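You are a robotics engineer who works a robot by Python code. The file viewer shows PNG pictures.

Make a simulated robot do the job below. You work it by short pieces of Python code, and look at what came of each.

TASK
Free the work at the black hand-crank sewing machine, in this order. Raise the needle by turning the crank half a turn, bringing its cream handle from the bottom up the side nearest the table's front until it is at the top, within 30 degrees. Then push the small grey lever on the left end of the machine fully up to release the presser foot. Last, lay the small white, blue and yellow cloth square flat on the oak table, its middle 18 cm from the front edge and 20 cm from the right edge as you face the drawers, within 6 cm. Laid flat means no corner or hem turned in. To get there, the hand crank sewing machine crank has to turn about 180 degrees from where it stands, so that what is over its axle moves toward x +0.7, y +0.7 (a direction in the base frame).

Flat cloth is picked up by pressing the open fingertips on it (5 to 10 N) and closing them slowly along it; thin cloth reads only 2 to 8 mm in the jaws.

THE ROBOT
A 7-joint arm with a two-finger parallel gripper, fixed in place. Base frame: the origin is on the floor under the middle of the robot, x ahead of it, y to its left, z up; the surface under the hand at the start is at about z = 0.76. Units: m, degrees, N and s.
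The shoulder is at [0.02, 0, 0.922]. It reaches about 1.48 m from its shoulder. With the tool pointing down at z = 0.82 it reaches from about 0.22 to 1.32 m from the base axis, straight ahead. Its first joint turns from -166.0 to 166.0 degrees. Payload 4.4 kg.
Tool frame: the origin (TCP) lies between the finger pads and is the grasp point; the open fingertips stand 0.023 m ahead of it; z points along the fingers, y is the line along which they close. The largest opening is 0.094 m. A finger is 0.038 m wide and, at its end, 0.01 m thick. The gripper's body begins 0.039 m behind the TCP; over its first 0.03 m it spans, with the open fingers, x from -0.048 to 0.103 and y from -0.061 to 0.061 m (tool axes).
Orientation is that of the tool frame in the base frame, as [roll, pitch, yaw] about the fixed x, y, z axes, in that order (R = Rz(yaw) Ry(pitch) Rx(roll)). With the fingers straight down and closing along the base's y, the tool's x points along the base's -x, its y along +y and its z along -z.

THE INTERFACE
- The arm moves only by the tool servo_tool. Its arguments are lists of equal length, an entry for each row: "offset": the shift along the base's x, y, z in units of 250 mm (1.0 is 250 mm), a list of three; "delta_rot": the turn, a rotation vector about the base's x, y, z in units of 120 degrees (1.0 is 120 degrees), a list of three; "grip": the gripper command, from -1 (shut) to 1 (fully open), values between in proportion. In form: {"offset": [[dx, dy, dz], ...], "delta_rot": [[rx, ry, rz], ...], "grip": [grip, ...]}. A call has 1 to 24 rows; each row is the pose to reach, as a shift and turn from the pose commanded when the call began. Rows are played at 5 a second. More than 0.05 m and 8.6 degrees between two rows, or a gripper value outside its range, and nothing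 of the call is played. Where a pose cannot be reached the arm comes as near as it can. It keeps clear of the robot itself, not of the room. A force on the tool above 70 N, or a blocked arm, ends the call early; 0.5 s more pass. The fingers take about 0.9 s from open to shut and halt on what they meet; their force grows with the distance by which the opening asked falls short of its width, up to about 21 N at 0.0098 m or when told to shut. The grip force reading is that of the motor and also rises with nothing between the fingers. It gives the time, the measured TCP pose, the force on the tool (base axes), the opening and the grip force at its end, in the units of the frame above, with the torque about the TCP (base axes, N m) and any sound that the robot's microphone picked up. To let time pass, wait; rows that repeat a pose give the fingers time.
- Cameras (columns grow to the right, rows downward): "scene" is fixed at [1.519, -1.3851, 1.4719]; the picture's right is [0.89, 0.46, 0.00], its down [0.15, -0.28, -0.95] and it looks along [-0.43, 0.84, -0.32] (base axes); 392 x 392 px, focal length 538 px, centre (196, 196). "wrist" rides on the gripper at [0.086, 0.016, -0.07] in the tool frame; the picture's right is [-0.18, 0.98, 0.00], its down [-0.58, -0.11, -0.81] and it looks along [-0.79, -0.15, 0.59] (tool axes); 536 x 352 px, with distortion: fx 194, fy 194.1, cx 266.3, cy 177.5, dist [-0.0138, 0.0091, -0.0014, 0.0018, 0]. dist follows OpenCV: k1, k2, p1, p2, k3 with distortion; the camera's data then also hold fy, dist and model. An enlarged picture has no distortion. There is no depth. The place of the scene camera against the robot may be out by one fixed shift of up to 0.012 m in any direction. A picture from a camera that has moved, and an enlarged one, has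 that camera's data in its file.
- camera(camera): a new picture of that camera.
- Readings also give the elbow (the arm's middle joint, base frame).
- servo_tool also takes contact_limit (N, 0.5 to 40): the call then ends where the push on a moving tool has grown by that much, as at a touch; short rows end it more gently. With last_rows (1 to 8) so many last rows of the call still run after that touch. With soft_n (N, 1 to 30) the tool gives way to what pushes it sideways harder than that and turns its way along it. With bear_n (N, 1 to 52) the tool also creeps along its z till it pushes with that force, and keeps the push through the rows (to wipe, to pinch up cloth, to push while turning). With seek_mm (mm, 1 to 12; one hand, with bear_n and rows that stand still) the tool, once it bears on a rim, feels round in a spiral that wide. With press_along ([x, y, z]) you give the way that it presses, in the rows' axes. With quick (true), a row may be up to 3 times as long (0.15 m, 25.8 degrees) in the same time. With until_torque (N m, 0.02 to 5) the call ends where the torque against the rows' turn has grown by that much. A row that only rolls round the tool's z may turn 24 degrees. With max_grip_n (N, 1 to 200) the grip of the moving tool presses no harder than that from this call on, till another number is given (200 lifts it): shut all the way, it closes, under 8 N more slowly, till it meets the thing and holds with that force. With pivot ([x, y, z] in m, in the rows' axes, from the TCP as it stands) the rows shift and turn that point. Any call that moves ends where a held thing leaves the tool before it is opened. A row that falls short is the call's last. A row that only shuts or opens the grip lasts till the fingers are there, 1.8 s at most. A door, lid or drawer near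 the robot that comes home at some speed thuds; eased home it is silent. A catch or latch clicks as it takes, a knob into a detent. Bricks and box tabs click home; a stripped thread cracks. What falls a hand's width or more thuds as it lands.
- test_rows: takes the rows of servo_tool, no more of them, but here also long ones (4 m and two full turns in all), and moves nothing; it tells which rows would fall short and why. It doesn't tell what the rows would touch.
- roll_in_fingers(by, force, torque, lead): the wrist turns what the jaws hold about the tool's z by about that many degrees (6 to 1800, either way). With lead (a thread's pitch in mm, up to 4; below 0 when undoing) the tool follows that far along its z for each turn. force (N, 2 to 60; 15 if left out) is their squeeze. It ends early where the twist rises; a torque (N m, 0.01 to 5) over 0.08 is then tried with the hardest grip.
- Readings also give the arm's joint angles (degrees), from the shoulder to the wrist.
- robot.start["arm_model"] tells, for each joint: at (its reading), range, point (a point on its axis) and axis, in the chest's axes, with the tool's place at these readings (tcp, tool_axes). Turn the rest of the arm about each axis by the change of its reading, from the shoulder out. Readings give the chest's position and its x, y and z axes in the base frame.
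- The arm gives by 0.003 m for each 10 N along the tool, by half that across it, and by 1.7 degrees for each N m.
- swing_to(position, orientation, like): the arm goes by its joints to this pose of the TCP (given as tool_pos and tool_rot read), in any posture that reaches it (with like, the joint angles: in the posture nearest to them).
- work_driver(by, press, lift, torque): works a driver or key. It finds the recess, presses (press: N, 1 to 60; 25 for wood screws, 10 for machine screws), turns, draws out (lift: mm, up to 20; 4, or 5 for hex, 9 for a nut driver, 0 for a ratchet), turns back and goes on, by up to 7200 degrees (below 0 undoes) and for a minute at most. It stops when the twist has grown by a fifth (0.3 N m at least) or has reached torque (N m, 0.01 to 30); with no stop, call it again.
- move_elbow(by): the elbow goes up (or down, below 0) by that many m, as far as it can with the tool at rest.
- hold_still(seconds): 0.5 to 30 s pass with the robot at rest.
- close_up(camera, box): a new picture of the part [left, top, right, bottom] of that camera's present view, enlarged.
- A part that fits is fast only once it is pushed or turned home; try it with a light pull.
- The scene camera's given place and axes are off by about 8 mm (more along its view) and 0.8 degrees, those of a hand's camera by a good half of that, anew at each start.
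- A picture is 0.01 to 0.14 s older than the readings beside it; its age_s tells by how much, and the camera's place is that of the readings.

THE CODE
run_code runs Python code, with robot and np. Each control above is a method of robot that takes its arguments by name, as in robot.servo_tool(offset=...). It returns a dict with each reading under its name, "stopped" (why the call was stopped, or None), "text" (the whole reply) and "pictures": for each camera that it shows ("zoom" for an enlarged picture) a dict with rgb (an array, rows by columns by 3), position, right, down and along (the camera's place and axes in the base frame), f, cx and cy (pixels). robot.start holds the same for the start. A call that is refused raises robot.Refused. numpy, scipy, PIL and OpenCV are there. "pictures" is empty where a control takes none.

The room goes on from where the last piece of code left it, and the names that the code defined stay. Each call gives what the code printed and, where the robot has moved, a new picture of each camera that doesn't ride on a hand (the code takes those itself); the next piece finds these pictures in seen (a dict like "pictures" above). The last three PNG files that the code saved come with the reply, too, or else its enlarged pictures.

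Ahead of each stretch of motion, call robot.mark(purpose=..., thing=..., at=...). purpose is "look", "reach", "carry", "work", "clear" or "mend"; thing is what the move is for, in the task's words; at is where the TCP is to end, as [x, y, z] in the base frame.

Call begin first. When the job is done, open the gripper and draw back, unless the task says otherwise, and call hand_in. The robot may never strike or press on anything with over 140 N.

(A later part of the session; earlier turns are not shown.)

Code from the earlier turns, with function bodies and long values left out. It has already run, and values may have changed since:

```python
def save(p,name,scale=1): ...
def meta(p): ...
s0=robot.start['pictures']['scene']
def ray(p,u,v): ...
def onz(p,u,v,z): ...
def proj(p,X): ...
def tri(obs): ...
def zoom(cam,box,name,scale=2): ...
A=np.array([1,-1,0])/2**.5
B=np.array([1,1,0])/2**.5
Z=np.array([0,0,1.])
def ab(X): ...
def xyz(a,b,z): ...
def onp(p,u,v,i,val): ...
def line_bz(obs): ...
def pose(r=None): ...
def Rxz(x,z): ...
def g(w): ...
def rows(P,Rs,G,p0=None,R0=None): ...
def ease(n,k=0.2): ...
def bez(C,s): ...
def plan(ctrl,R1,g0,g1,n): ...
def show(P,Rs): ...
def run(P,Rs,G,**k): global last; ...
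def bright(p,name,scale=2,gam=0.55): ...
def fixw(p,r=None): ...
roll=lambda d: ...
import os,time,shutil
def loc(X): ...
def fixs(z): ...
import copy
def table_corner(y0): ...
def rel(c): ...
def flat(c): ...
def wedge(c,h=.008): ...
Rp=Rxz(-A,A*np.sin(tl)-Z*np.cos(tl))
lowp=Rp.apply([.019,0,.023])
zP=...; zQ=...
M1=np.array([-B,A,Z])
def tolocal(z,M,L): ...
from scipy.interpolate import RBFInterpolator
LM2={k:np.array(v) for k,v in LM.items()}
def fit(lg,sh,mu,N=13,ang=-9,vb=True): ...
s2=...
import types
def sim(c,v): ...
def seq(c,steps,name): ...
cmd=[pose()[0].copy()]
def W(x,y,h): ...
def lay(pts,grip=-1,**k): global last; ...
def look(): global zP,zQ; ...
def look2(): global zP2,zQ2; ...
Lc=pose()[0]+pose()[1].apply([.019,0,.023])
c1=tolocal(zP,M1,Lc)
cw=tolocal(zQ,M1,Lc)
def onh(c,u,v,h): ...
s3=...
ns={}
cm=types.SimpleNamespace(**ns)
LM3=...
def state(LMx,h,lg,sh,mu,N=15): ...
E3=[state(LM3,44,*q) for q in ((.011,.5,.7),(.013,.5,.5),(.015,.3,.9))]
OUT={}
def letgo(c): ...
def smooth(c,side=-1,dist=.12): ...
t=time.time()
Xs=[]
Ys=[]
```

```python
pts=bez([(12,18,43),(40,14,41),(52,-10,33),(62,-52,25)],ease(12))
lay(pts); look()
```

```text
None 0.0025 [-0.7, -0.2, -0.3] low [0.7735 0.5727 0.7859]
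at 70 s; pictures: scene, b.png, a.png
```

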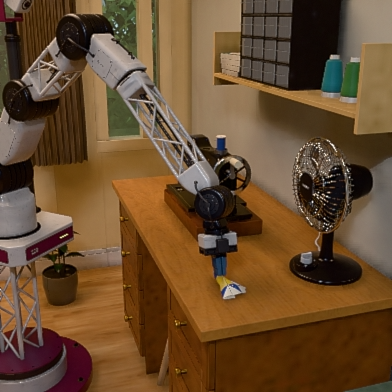

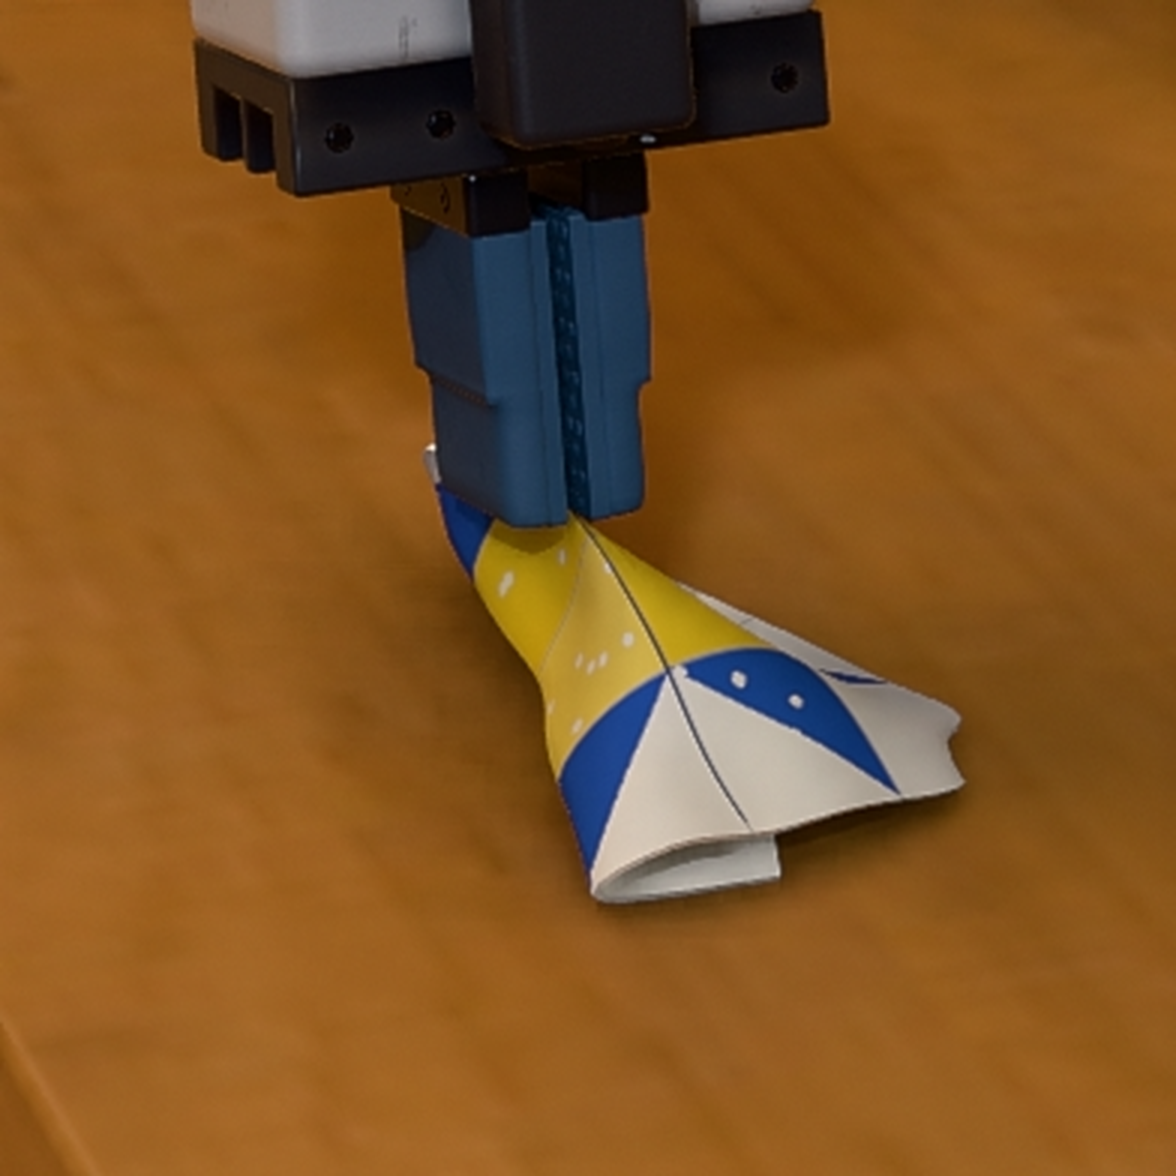

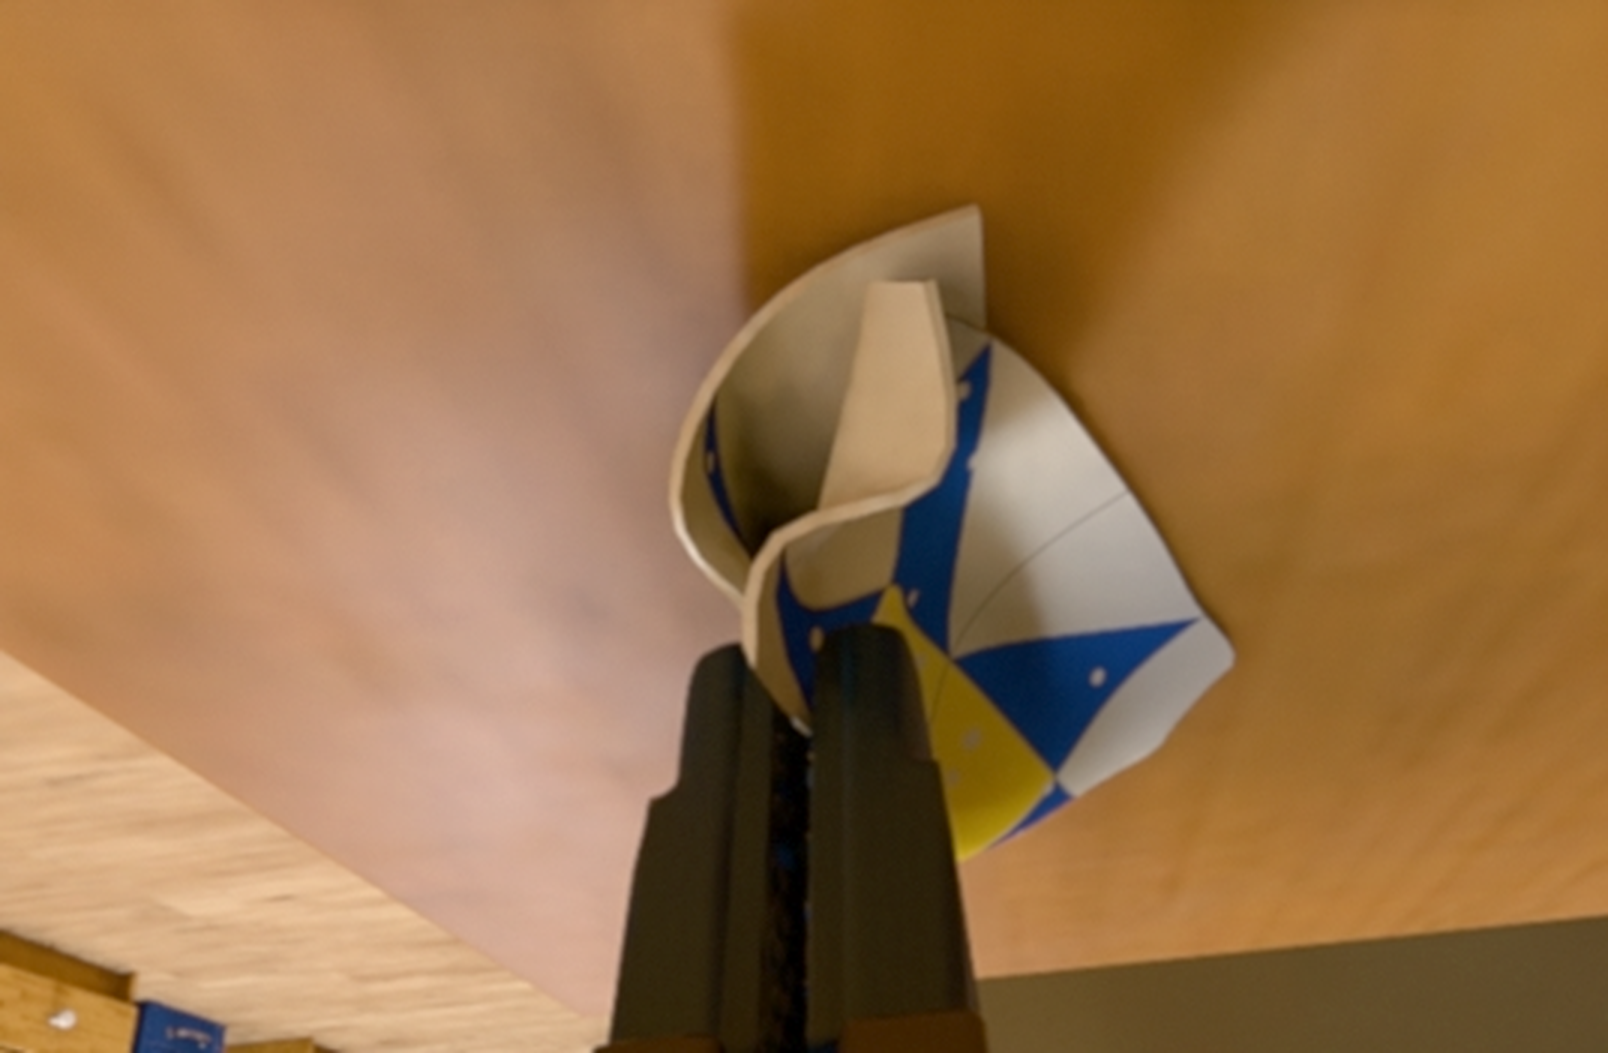

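```python
pts=[(64,-53,23),(66,-54,22),(68,-54,22),(69,-54,24),(69,-54,30),(67,-54,40),(64,-54,50),(62,-54,55)]
P=[W(*q) for q in pts]
robot.mark(purpose='clear',thing='cloth square',at=P[-1].tolist())
last=robot.servo_tool(**rows(P,[Rp]*8,[g(x) for x in (.015,.028,.04,.05,.05,.05,.05,.05)],cmd[0],Rp)); cmd[0]=P[-1]; print(last['text']); look()
```

```text
time: 72.5
tool_pos: [0.9603, -0.1498, 0.8428]
tool_rot: [-179.9, 15.0, 135.1]
ft_force: [-0.5, -0.7, 0.8]
torque: [0.0, 0.03, 0.01]
gripper_width: 0.0502
grasp_force: 0.1
joint angles: [7.4, 31.6, 11.4, 92.5, -16.7, 33.6, 50.6]
elbow: [0.4618, -0.056, 1.424]
joints allow a turn about the tool's z of: [120.0, -220.0]
chest position: [-0.0005, 0.0003, 0.9221]
chest axes: [[1.0, 0.0, 0.0], [0.0, 1.0, 0.0], [0.0, 0.0, 1.0]]
at 73 s; pictures: scene, b.png, a.png
```

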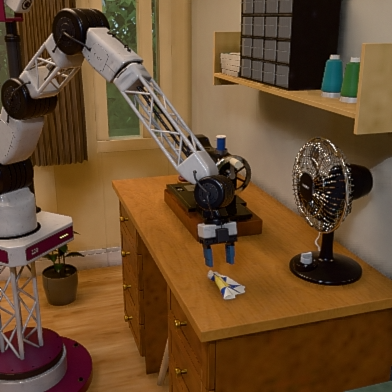

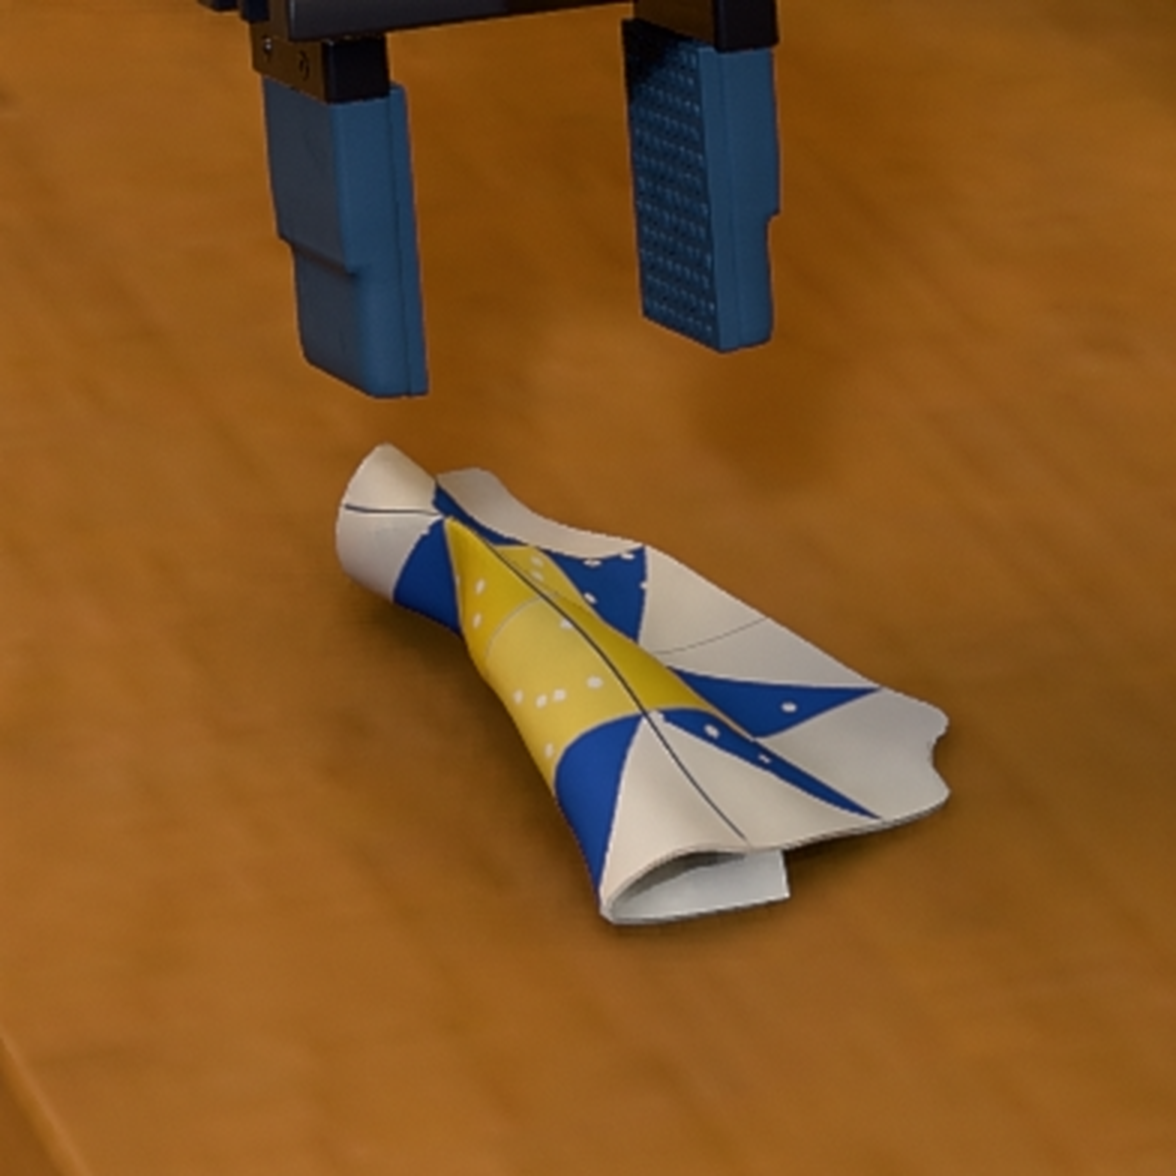

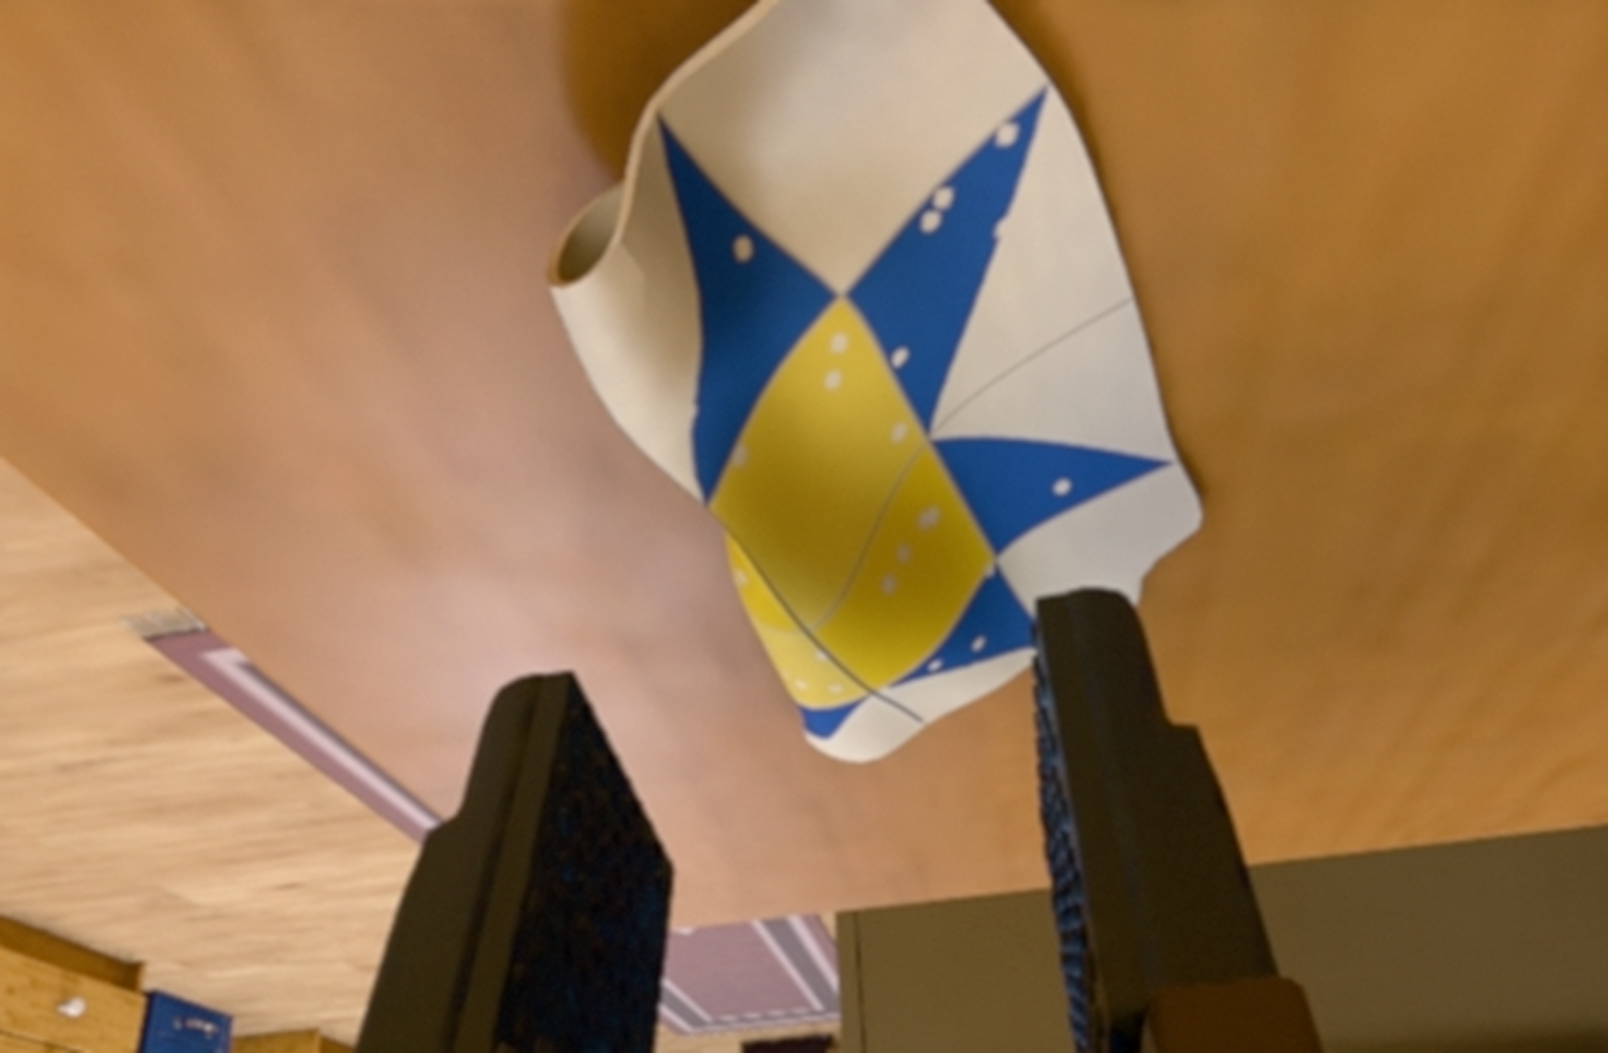

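```python
for n,(u,v) in dict(Ltri=(1047,87),Lmid=(1132,297),Ltri2=(1172,463),foldA=(1202,520),foldM=(1143,578),yBL=(996,557),yLm=(930,437),yFL=(841,294)).items(): print(n,ab(onz(zQ,u/3,v/3,.762)))
for n,(u,v) in dict(BR=(790,897),Rh=(783,850),Ltri=(645,546),Lmid=(765,618),Ltri2=(880,688),foldA=(948,720),foldB=(949,797),BLtri=(880,820),Rfold=(605,920)).items(): print('s',n,ab(onz(zP,u/3,v/3,.762)))
for n,o in dict(Ltri=[(zQ,1047,87),(zP,645,546)],Lmid=[(zQ,1132,297),(zP,765,618)],Ltri2=[(zQ,1172,463),(zP,880,688)],foldA=[(zQ,1202,520),(zP,948,720)],yBL=[(zQ,996,557),(zP,752,738)],foldM=[(zQ,1143,578),(zP,932,755)]).items():
    X,e=tri([(c,u/3,v/3) for c,u,v in o]); print('t',n,ab(X),e)
zz=dict(zQ); zz['position']=zQ['position']+xyz(.7735,.5727,.7859)-(pose()[0]+lowp); print('FR',ab(onz(zz,978/3,207/3,.761)),ab(onz(zz,985/3,328/3,.761)))
z=fixw(zoom('wrist',[285,80,355,126],'c.png',2)); bright(z,'c.png',2,.9)
u,v=proj(s0,onz(zP,930/3,760/3,.762)); u=int(u);v=int(v)
z=zoom('scene',[u-14,v-14,u+14,v+14],'d.png',2)
```

```text
Ltri [0.7552 0.6053 0.762 ]
Lmid [0.7823 0.6164 0.762 ]
Ltri2 [0.8124 0.6248 0.762 ]
foldA [0.8263 0.6313 0.762 ]
foldM [0.839  0.6229 0.762 ]
yBL [0.8274 0.5972 0.762 ]
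yLm [0.7991 0.5886 0.762 ]
yFL [0.7739 0.5797 0.762 ]
s BR [0.88   0.5847 0.762 ]
s Rh [0.8653 0.5893 0.762 ]
s Ltri [0.7569 0.6066 0.762 ]
s Lmid [0.7886 0.6166 0.762 ]
s Ltri2 [0.8183 0.6258 0.762 ]
s foldA [0.8323 0.6324 0.762 ]
s foldB [0.8571 0.6222 0.762 ]
s BLtri [0.8608 0.6083 0.762 ]
s Rfold [0.8778 0.5535 0.762 ]
t Ltri [0.7559 0.6062 0.7614] [0.0008, 0.0008]
t Lmid [0.7846 0.6176 0.7596] [0.0007, 0.0007]
t Ltri2 [0.8152 0.6263 0.7599] [0.0009, 0.0009]
t foldA [0.8294 0.6329 0.7599] [0.0009, 0.0009]
t yBL [0.828  0.5979 0.7618] [0.0007, 0.0007]
t foldM [0.8415 0.6245 0.7608] [0.0013, 0.0013]
FR [0.7473 0.5954 0.761 ] [0.7597 0.5954 0.761 ]
at 73 s; pictures: c.png, d.png
```

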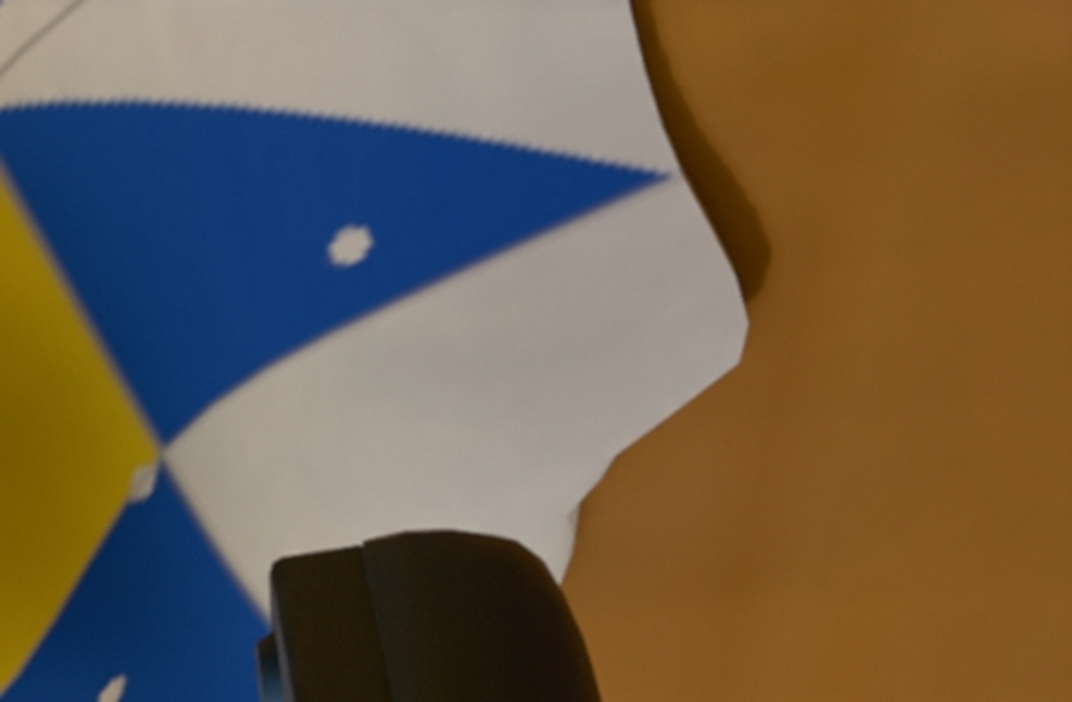

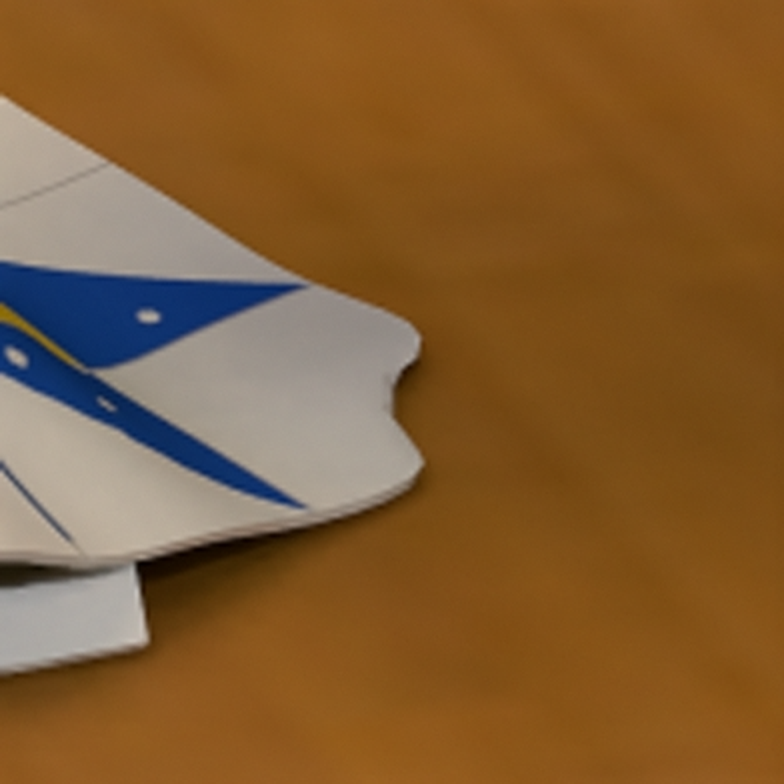

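```python
s4=s3.replace("        s.S=sp.vstack(","""        tr=np.r_[np.c_[I[:-1,:-1].ravel(),I[1:,:-1].ravel(),I[1:,1:].ravel()],np.c_[I[:-1,:-1].ravel(),I[1:,1:].ravel(),I[:-1,1:].ravel()]];ed={}
        for t in tr:
            for k in range(3): ed.setdefault(tuple(sorted((t[k],t[(k+1)%3]))),[]).append(t[(k+2)%3])
        K=np.zeros((N*N,N*N));cot=lambda a,b:(a@b)/np.linalg.norm(np.cross(a,b));x=s.X0
        for (i0,i1),o in ed.items():
            if len(o)==2:
                e0=x[i1]-x[i0];c1,c2,c3,c4=cot(e0,x[o[0]]-x[i0]),cot(e0,x[o[1]]-x[i0]),cot(-e0,x[o[0]]-x[i1]),cot(-e0,x[o[1]]-x[i1])
                w=np.array([c3+c4,c1+c2,-c1-c3,-c2-c4]);ii=[i0,i1,o[0],o[1]];K[np.ix_(ii,ii)]+=np.outer(w,w)
        s.K=sp.csr_matrix(K*9.81*lg**3/h**4)
        n=3*(N-1)+1;S=np.zeros((n*n,N*N))
        for a in range(n):
            for b in range(n):
                i,j=min(a//3,N-2),min(b//3,N-2);p,q=a/3-i,b/3-j;r=a*n+b
                S[r,I[i,j]]=1-max(p,q);S[r,I[i+1,j+1]]=min(p,q);S[r,I[i+1,j] if p>q else I[i,j+1]]=abs(p-q)
        s.S=sp.csr_matrix(S);_=sp.vstack(""").replace(">.016]",">.025]").replace(".0062-le)*1e5",".0045-le)*3e4").replace("query_pairs(.009","query_pairs(.007").replace("/lv,800)","/lv,200)")
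ns={}; exec(s4,ns); cm=types.SimpleNamespace(**ns)
def state9(LMx,h,lg,sh,mu):
    uv=np.array(list(LMx))/1000; uv[:,1]-=.02
    f=RBFInterpolator(uv,np.array(list(LMx.values())),kernel='linear',degree=1)
    c=cm.C(lg,N=9,shear=sh,mu=mu); c.p=np.array([0,0,h/1000]); c.w=.005; c.X=f(c.X0[:,:2])+c.p; Xt=c.X.copy()
    u,v=c.X0[:,0],c.X0[:,1]+.02; a=np.radians(-11)
    J=np.where((abs(u)<.017)&(v>.015)&(v<.04)|(abs(u)<.001)&(v>.015)&(v<.057))[0]
    ev=np.array([0,np.cos(a),np.sin(a)]); eu=np.array([0,np.sin(a),-np.cos(a)])
    c.X[J]=c.p+np.array([0,.041,.007])+np.outer(v[J]-.065,ev)+np.outer(abs(u[J])*.988,eu)+np.outer(np.sign(np.round(u[J],4))*.0025,[1,0,0])
    c.setpin(J); c.Xt=c.X.copy()
    for i in range(10): c.go(.002); c.V*=0
    c.go(.15); c.Xt=None; c.Fe=None; c.go(.6); return c,Xt
Xs=[];Ys=[];t=time.time();R9=[]
for lg,sh in ((.005,1),(.007,1),(.009,1),(.012,1),(.009,.1)):
    c,Xt=state9(LM2,102,lg,sh,.7); Xs.append((f'{lg} {sh}',c.X.copy())); e=np.sqrt(((c.X-Xt)**2).sum(1).mean())
    for T_,q in ((.3,(0,4,79)),(.2,(-2,14,69)),(.3,(21,30,68)),(.3,(27,19,52)),(.25,(12,18,44)),(.3,(44,0,36)),(.4,(62,-52,26))): c.go(T_,p=np.array(q)/1000)
    letgo(c); R9.append(c); Ys.append((f'{lg} {sh}',c.X)); print(lg,sh,round(e*1000,1),round(time.time()-t))
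cm.draw([('obs',Xt)]+Xs,'m0.png'); cm.draw(Ys,'m1.png')
```

```text
0.005 1 22.9 4
0.007 1 22.3 7
0.009 1 22.7 11
0.012 1 21.2 14
0.009 0.1 25.7 17
at 73 s; pictures: m0.png, m1.png
```

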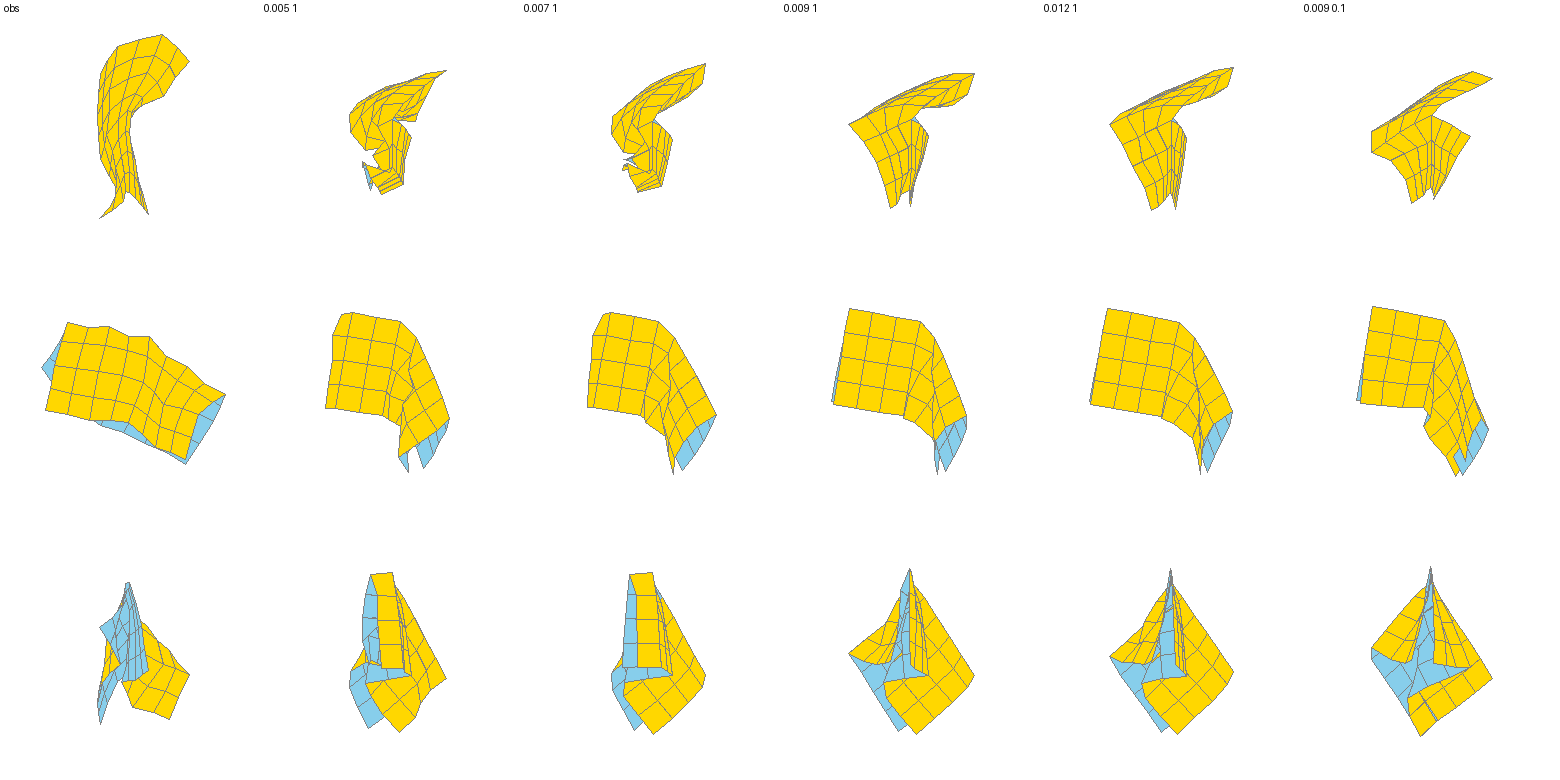

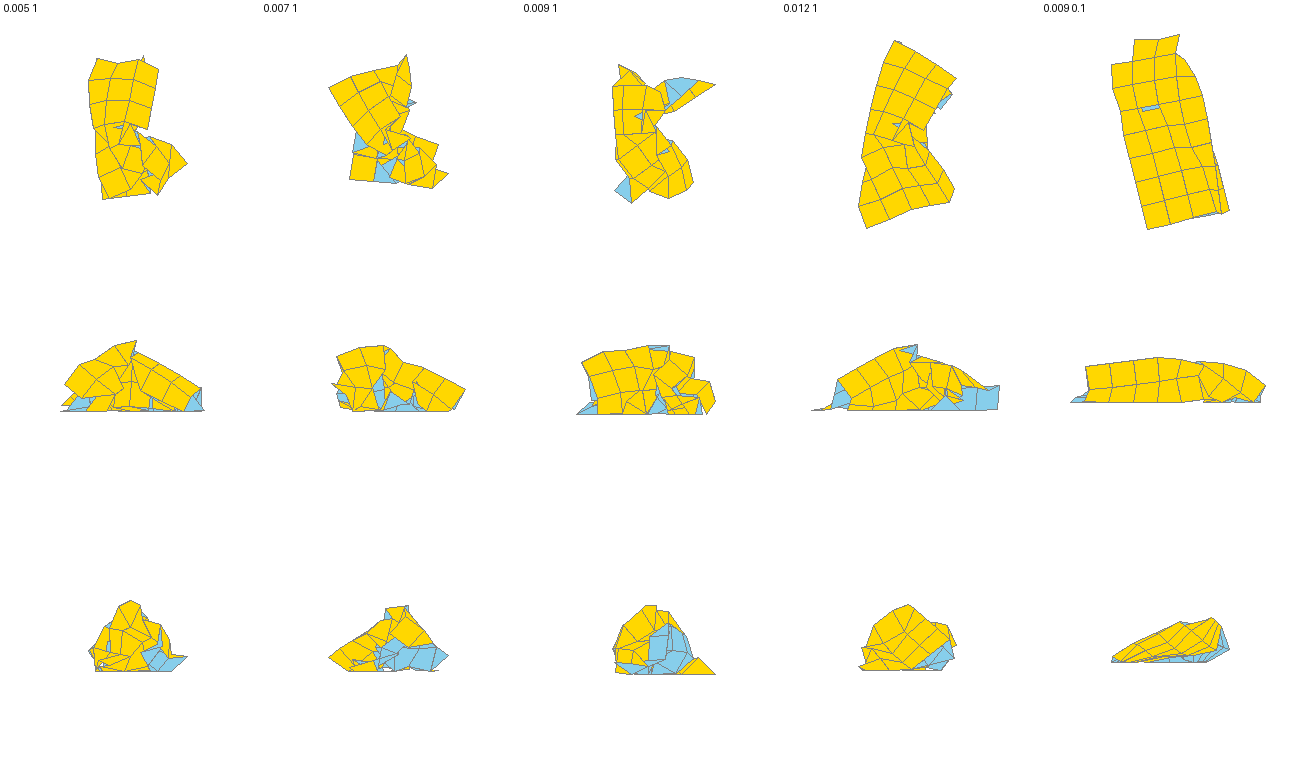

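```python
def smooth9(c,dist=.13):
    N=9; pts=c.X[[3,5]]; d=pts[1]-pts[0]; n=-np.array([d[1],-d[0],0]); n/=np.linalg.norm(n)
    m=[4,5,13,14]; c.setpin(m); c.go(1.5,p=c.p+n*dist); c.setpin([]); c.go(.2); return c
Xs=[];Ys=[];Zs=[];t=time.time();R9=[]
for lg,sh,mu in ((.014,1,.7),(.016,1,.5),(.016,1,1.),(.018,1,.7),(.02,1,.7),(.022,1,1.)):
    c,Xt=state9(LM2,102,lg,sh,mu); Xs.append((f'{lg} {mu}',c.X.copy())); e=np.sqrt(((c.X-Xt)**2).sum(1).mean())
    for T_,q in ((.3,(0,4,79)),(.2,(-2,14,69)),(.3,(21,30,68)),(.3,(27,19,52)),(.25,(12,18,44)),(.3,(44,0,36)),(.4,(62,-52,26))): c.go(T_,p=np.array(q)/1000)
    letgo(c); R9.append(copy.deepcopy(c)); Ys.append((f'{lg} {mu}',c.X.copy())); smooth9(c); Zs.append(('',c.X)); print(lg,sh,round(e*1000,1),flat(c),round(time.time()-t))
cm.draw([('obs',Xt)]+Xs,'m0.png'); cm.draw(Ys,'m1.png'); cm.draw(Zs,'m2.png')
```

```text
0.014 1 19.1 0.6 5
0.016 1 19.0 0.57 10
0.016 1 19.0 0.01 15
0.018 1 15.8 0.48 20
0.02 1 14.5 0.06 25
0.022 1 13.5 0.12 29
at 73 s; pictures: m0.png, m1.png, m2.png
```

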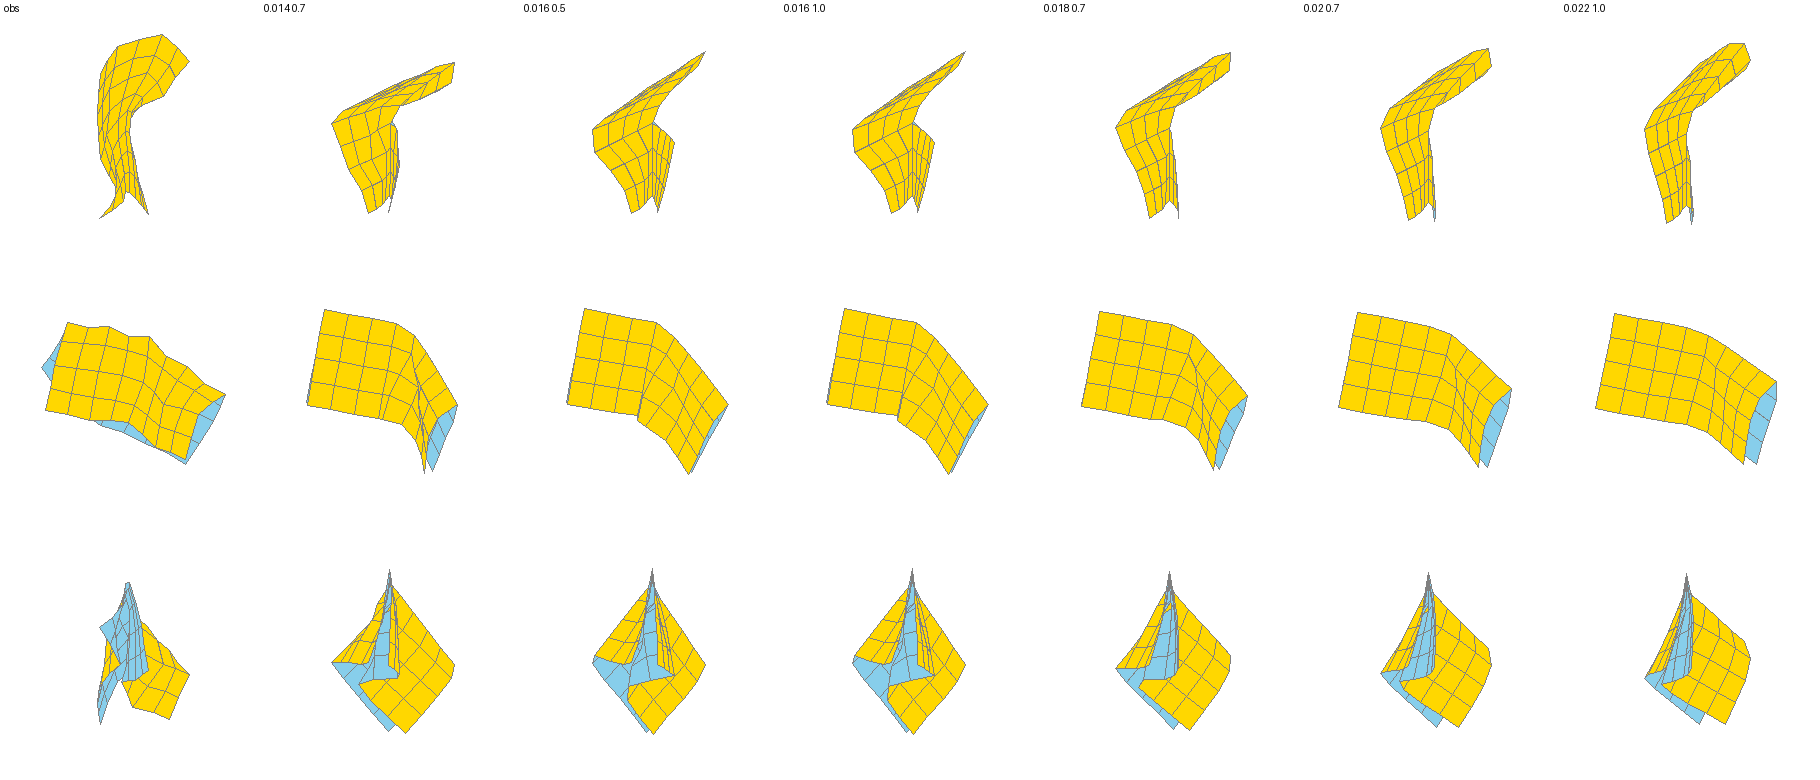

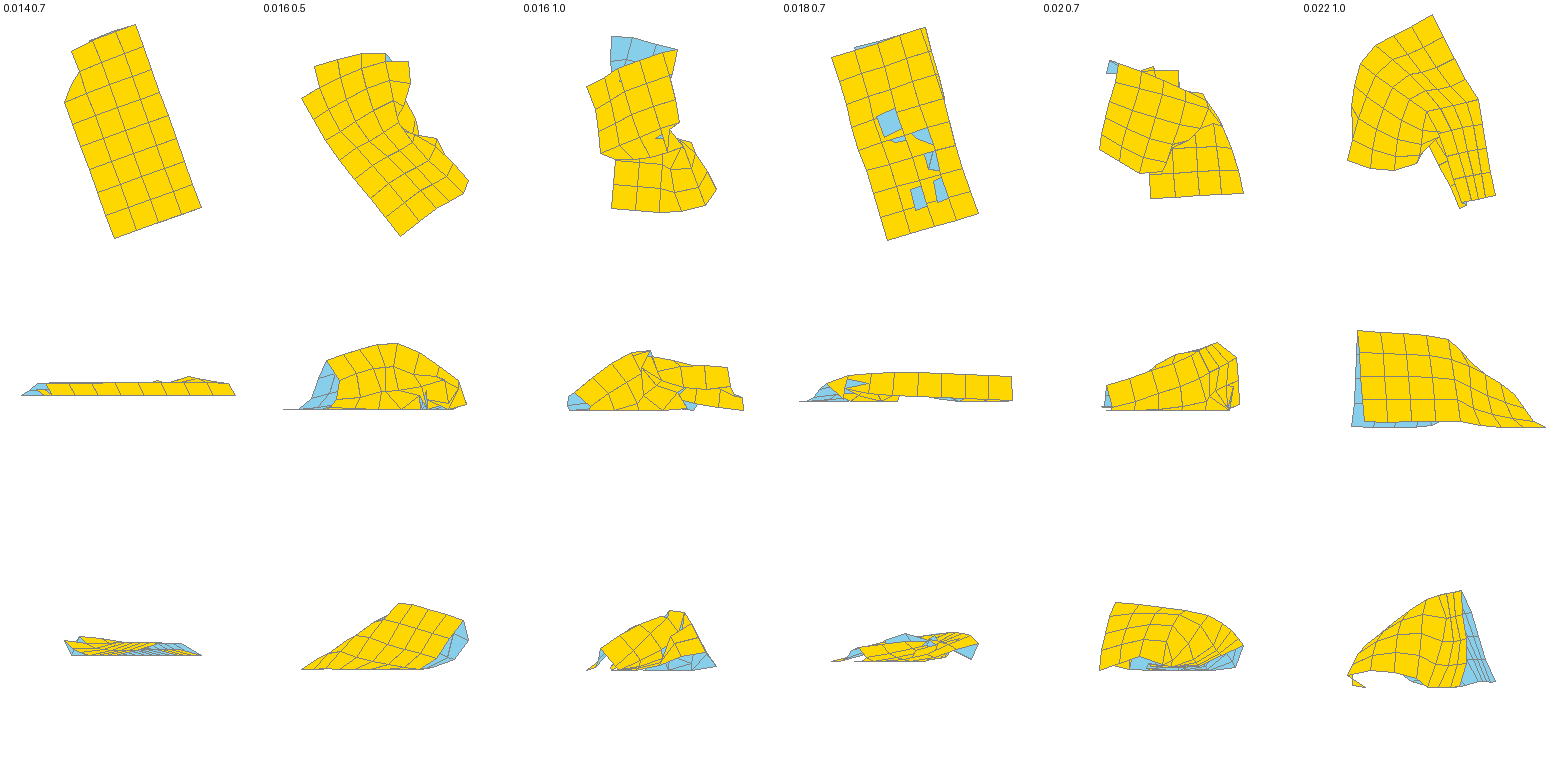

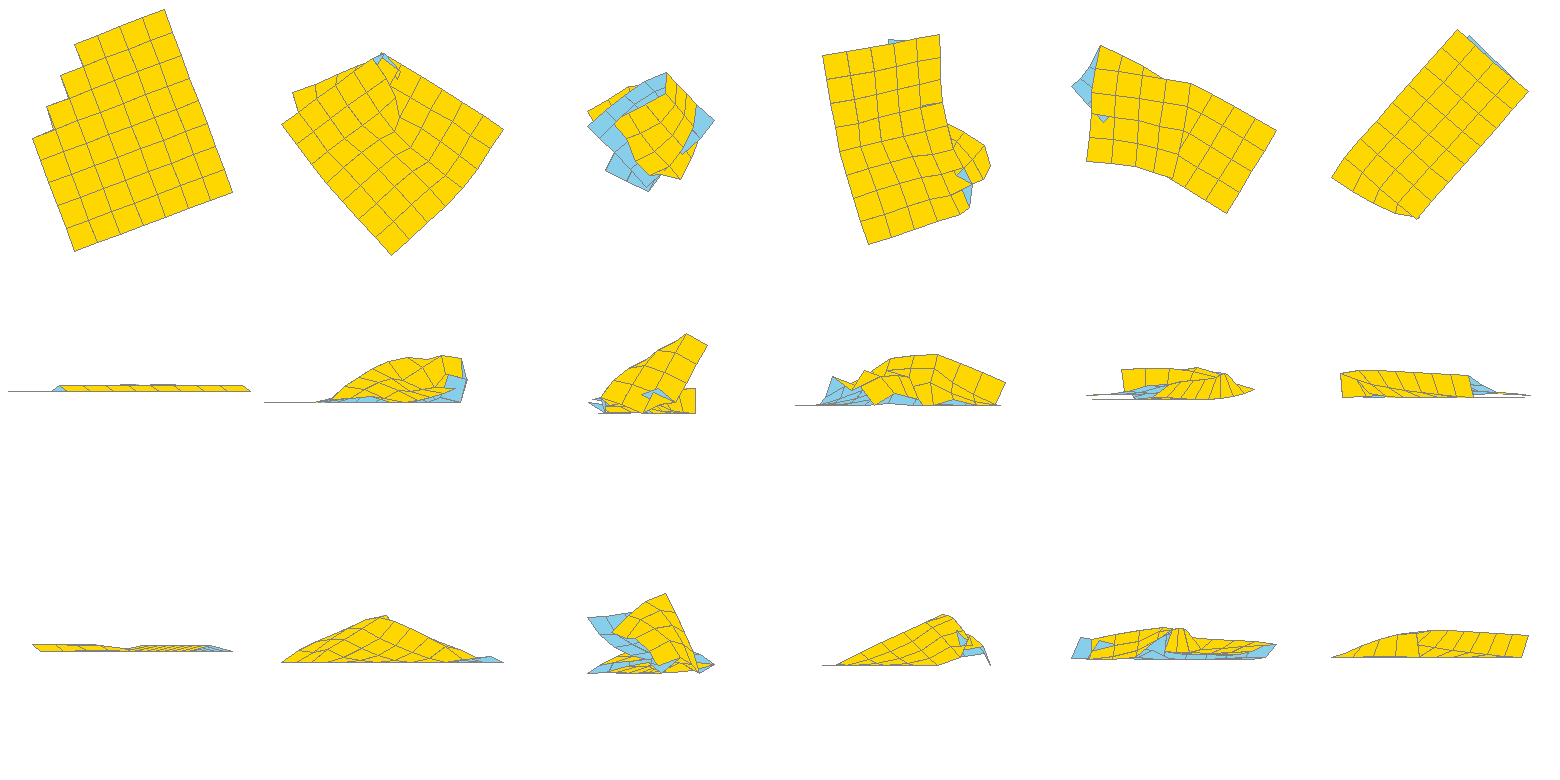

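```python
yaw=np.radians(18); e1=A*np.cos(yaw)+B*np.sin(yaw); e2=-A*np.sin(yaw)+B*np.cos(yaw); tt=np.radians(10)
Rs_=Rxz(-e1,e2*np.sin(tt)-Z*np.cos(tt)); edge=Rs_.apply([0,-.009,.023]); print(ab(edge))
cp=xyz(.799,.6115,.76)
robot.mark(purpose='mend',thing='cloth square',at=(cp-edge).tolist())
P,Rs,G=plan([cp-edge+Z*.05,cp-edge+Z*.012],Rs_,g(.05),-1,9); G=np.clip(G,-1,1)
run(P,Rs,G)
P,Rs,G=plan([cp-edge-Z*.008],Rs_,-1,-1,8); run(P,Rs,G,contact_limit=2.5)
print(ab(pose()[0]+edge)); look()
```

```text
[ 0.0015 -0.0046 -0.0242]
time: 74.8
tool_pos: [0.999, -0.1268, 0.7973]
tool_rot: [169.9, -0.1, 152.8]
ft_force: [-0.2, 0.1, -0.9]
torque: [0.02, 0.01, 0.0]
gripper_width: 0.0
grasp_force: 17.0
joint angles: [9.1, 38.6, 10.1, 85.6, 14.0, 43.3, 8.1]
elbow: [0.5084, -0.0772, 1.3734]
joints allow a turn about the tool's z of: [160.0, -180.0]
chest position: [-0.0005, 0.0003, 0.9221]
chest axes: [[1.0, 0.0, 0.0], [0.0, 1.0, 0.0], [0.0, 0.0, 1.0]]
tcp ab [0.7961 0.6167 0.7973] F ab [-0.2121 -0.0707 -0.9   ]
time: 76.5
tool_pos: [0.9994, -0.1287, 0.7861]
tool_rot: [169.9, 0.0, 152.7]
ft_force: [-0.1, -0.5, 1.2]
torque: [-0.03, 0.02, 0.0]
gripper_width: 0.0
grasp_force: 16.4
joint angles: [9.2, 39.0, 10.5, 85.5, 14.1, 42.6, 7.8]
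elbow: [0.514, -0.0811, 1.3672]
joints allow a turn about the tool's z of: [160.0, -180.0]
chest position: [-0.0005, 0.0003, 0.9221]
chest axes: [[1.0, 0.0, 0.0], [0.0, 1.0, 0.0], [0.0, 0.0, 1.0]]
stopped in row 6: the force on the tool changed by as much as was asked; the commanded pose now lies on the row's line, as far along as the tool got
tcp ab [0.7977 0.6157 0.7861] F ab [ 0.2828 -0.4243  1.2   ]
[0.7992 0.611  0.7619]
at 76 s; pictures: scene, b.png, a.png
```

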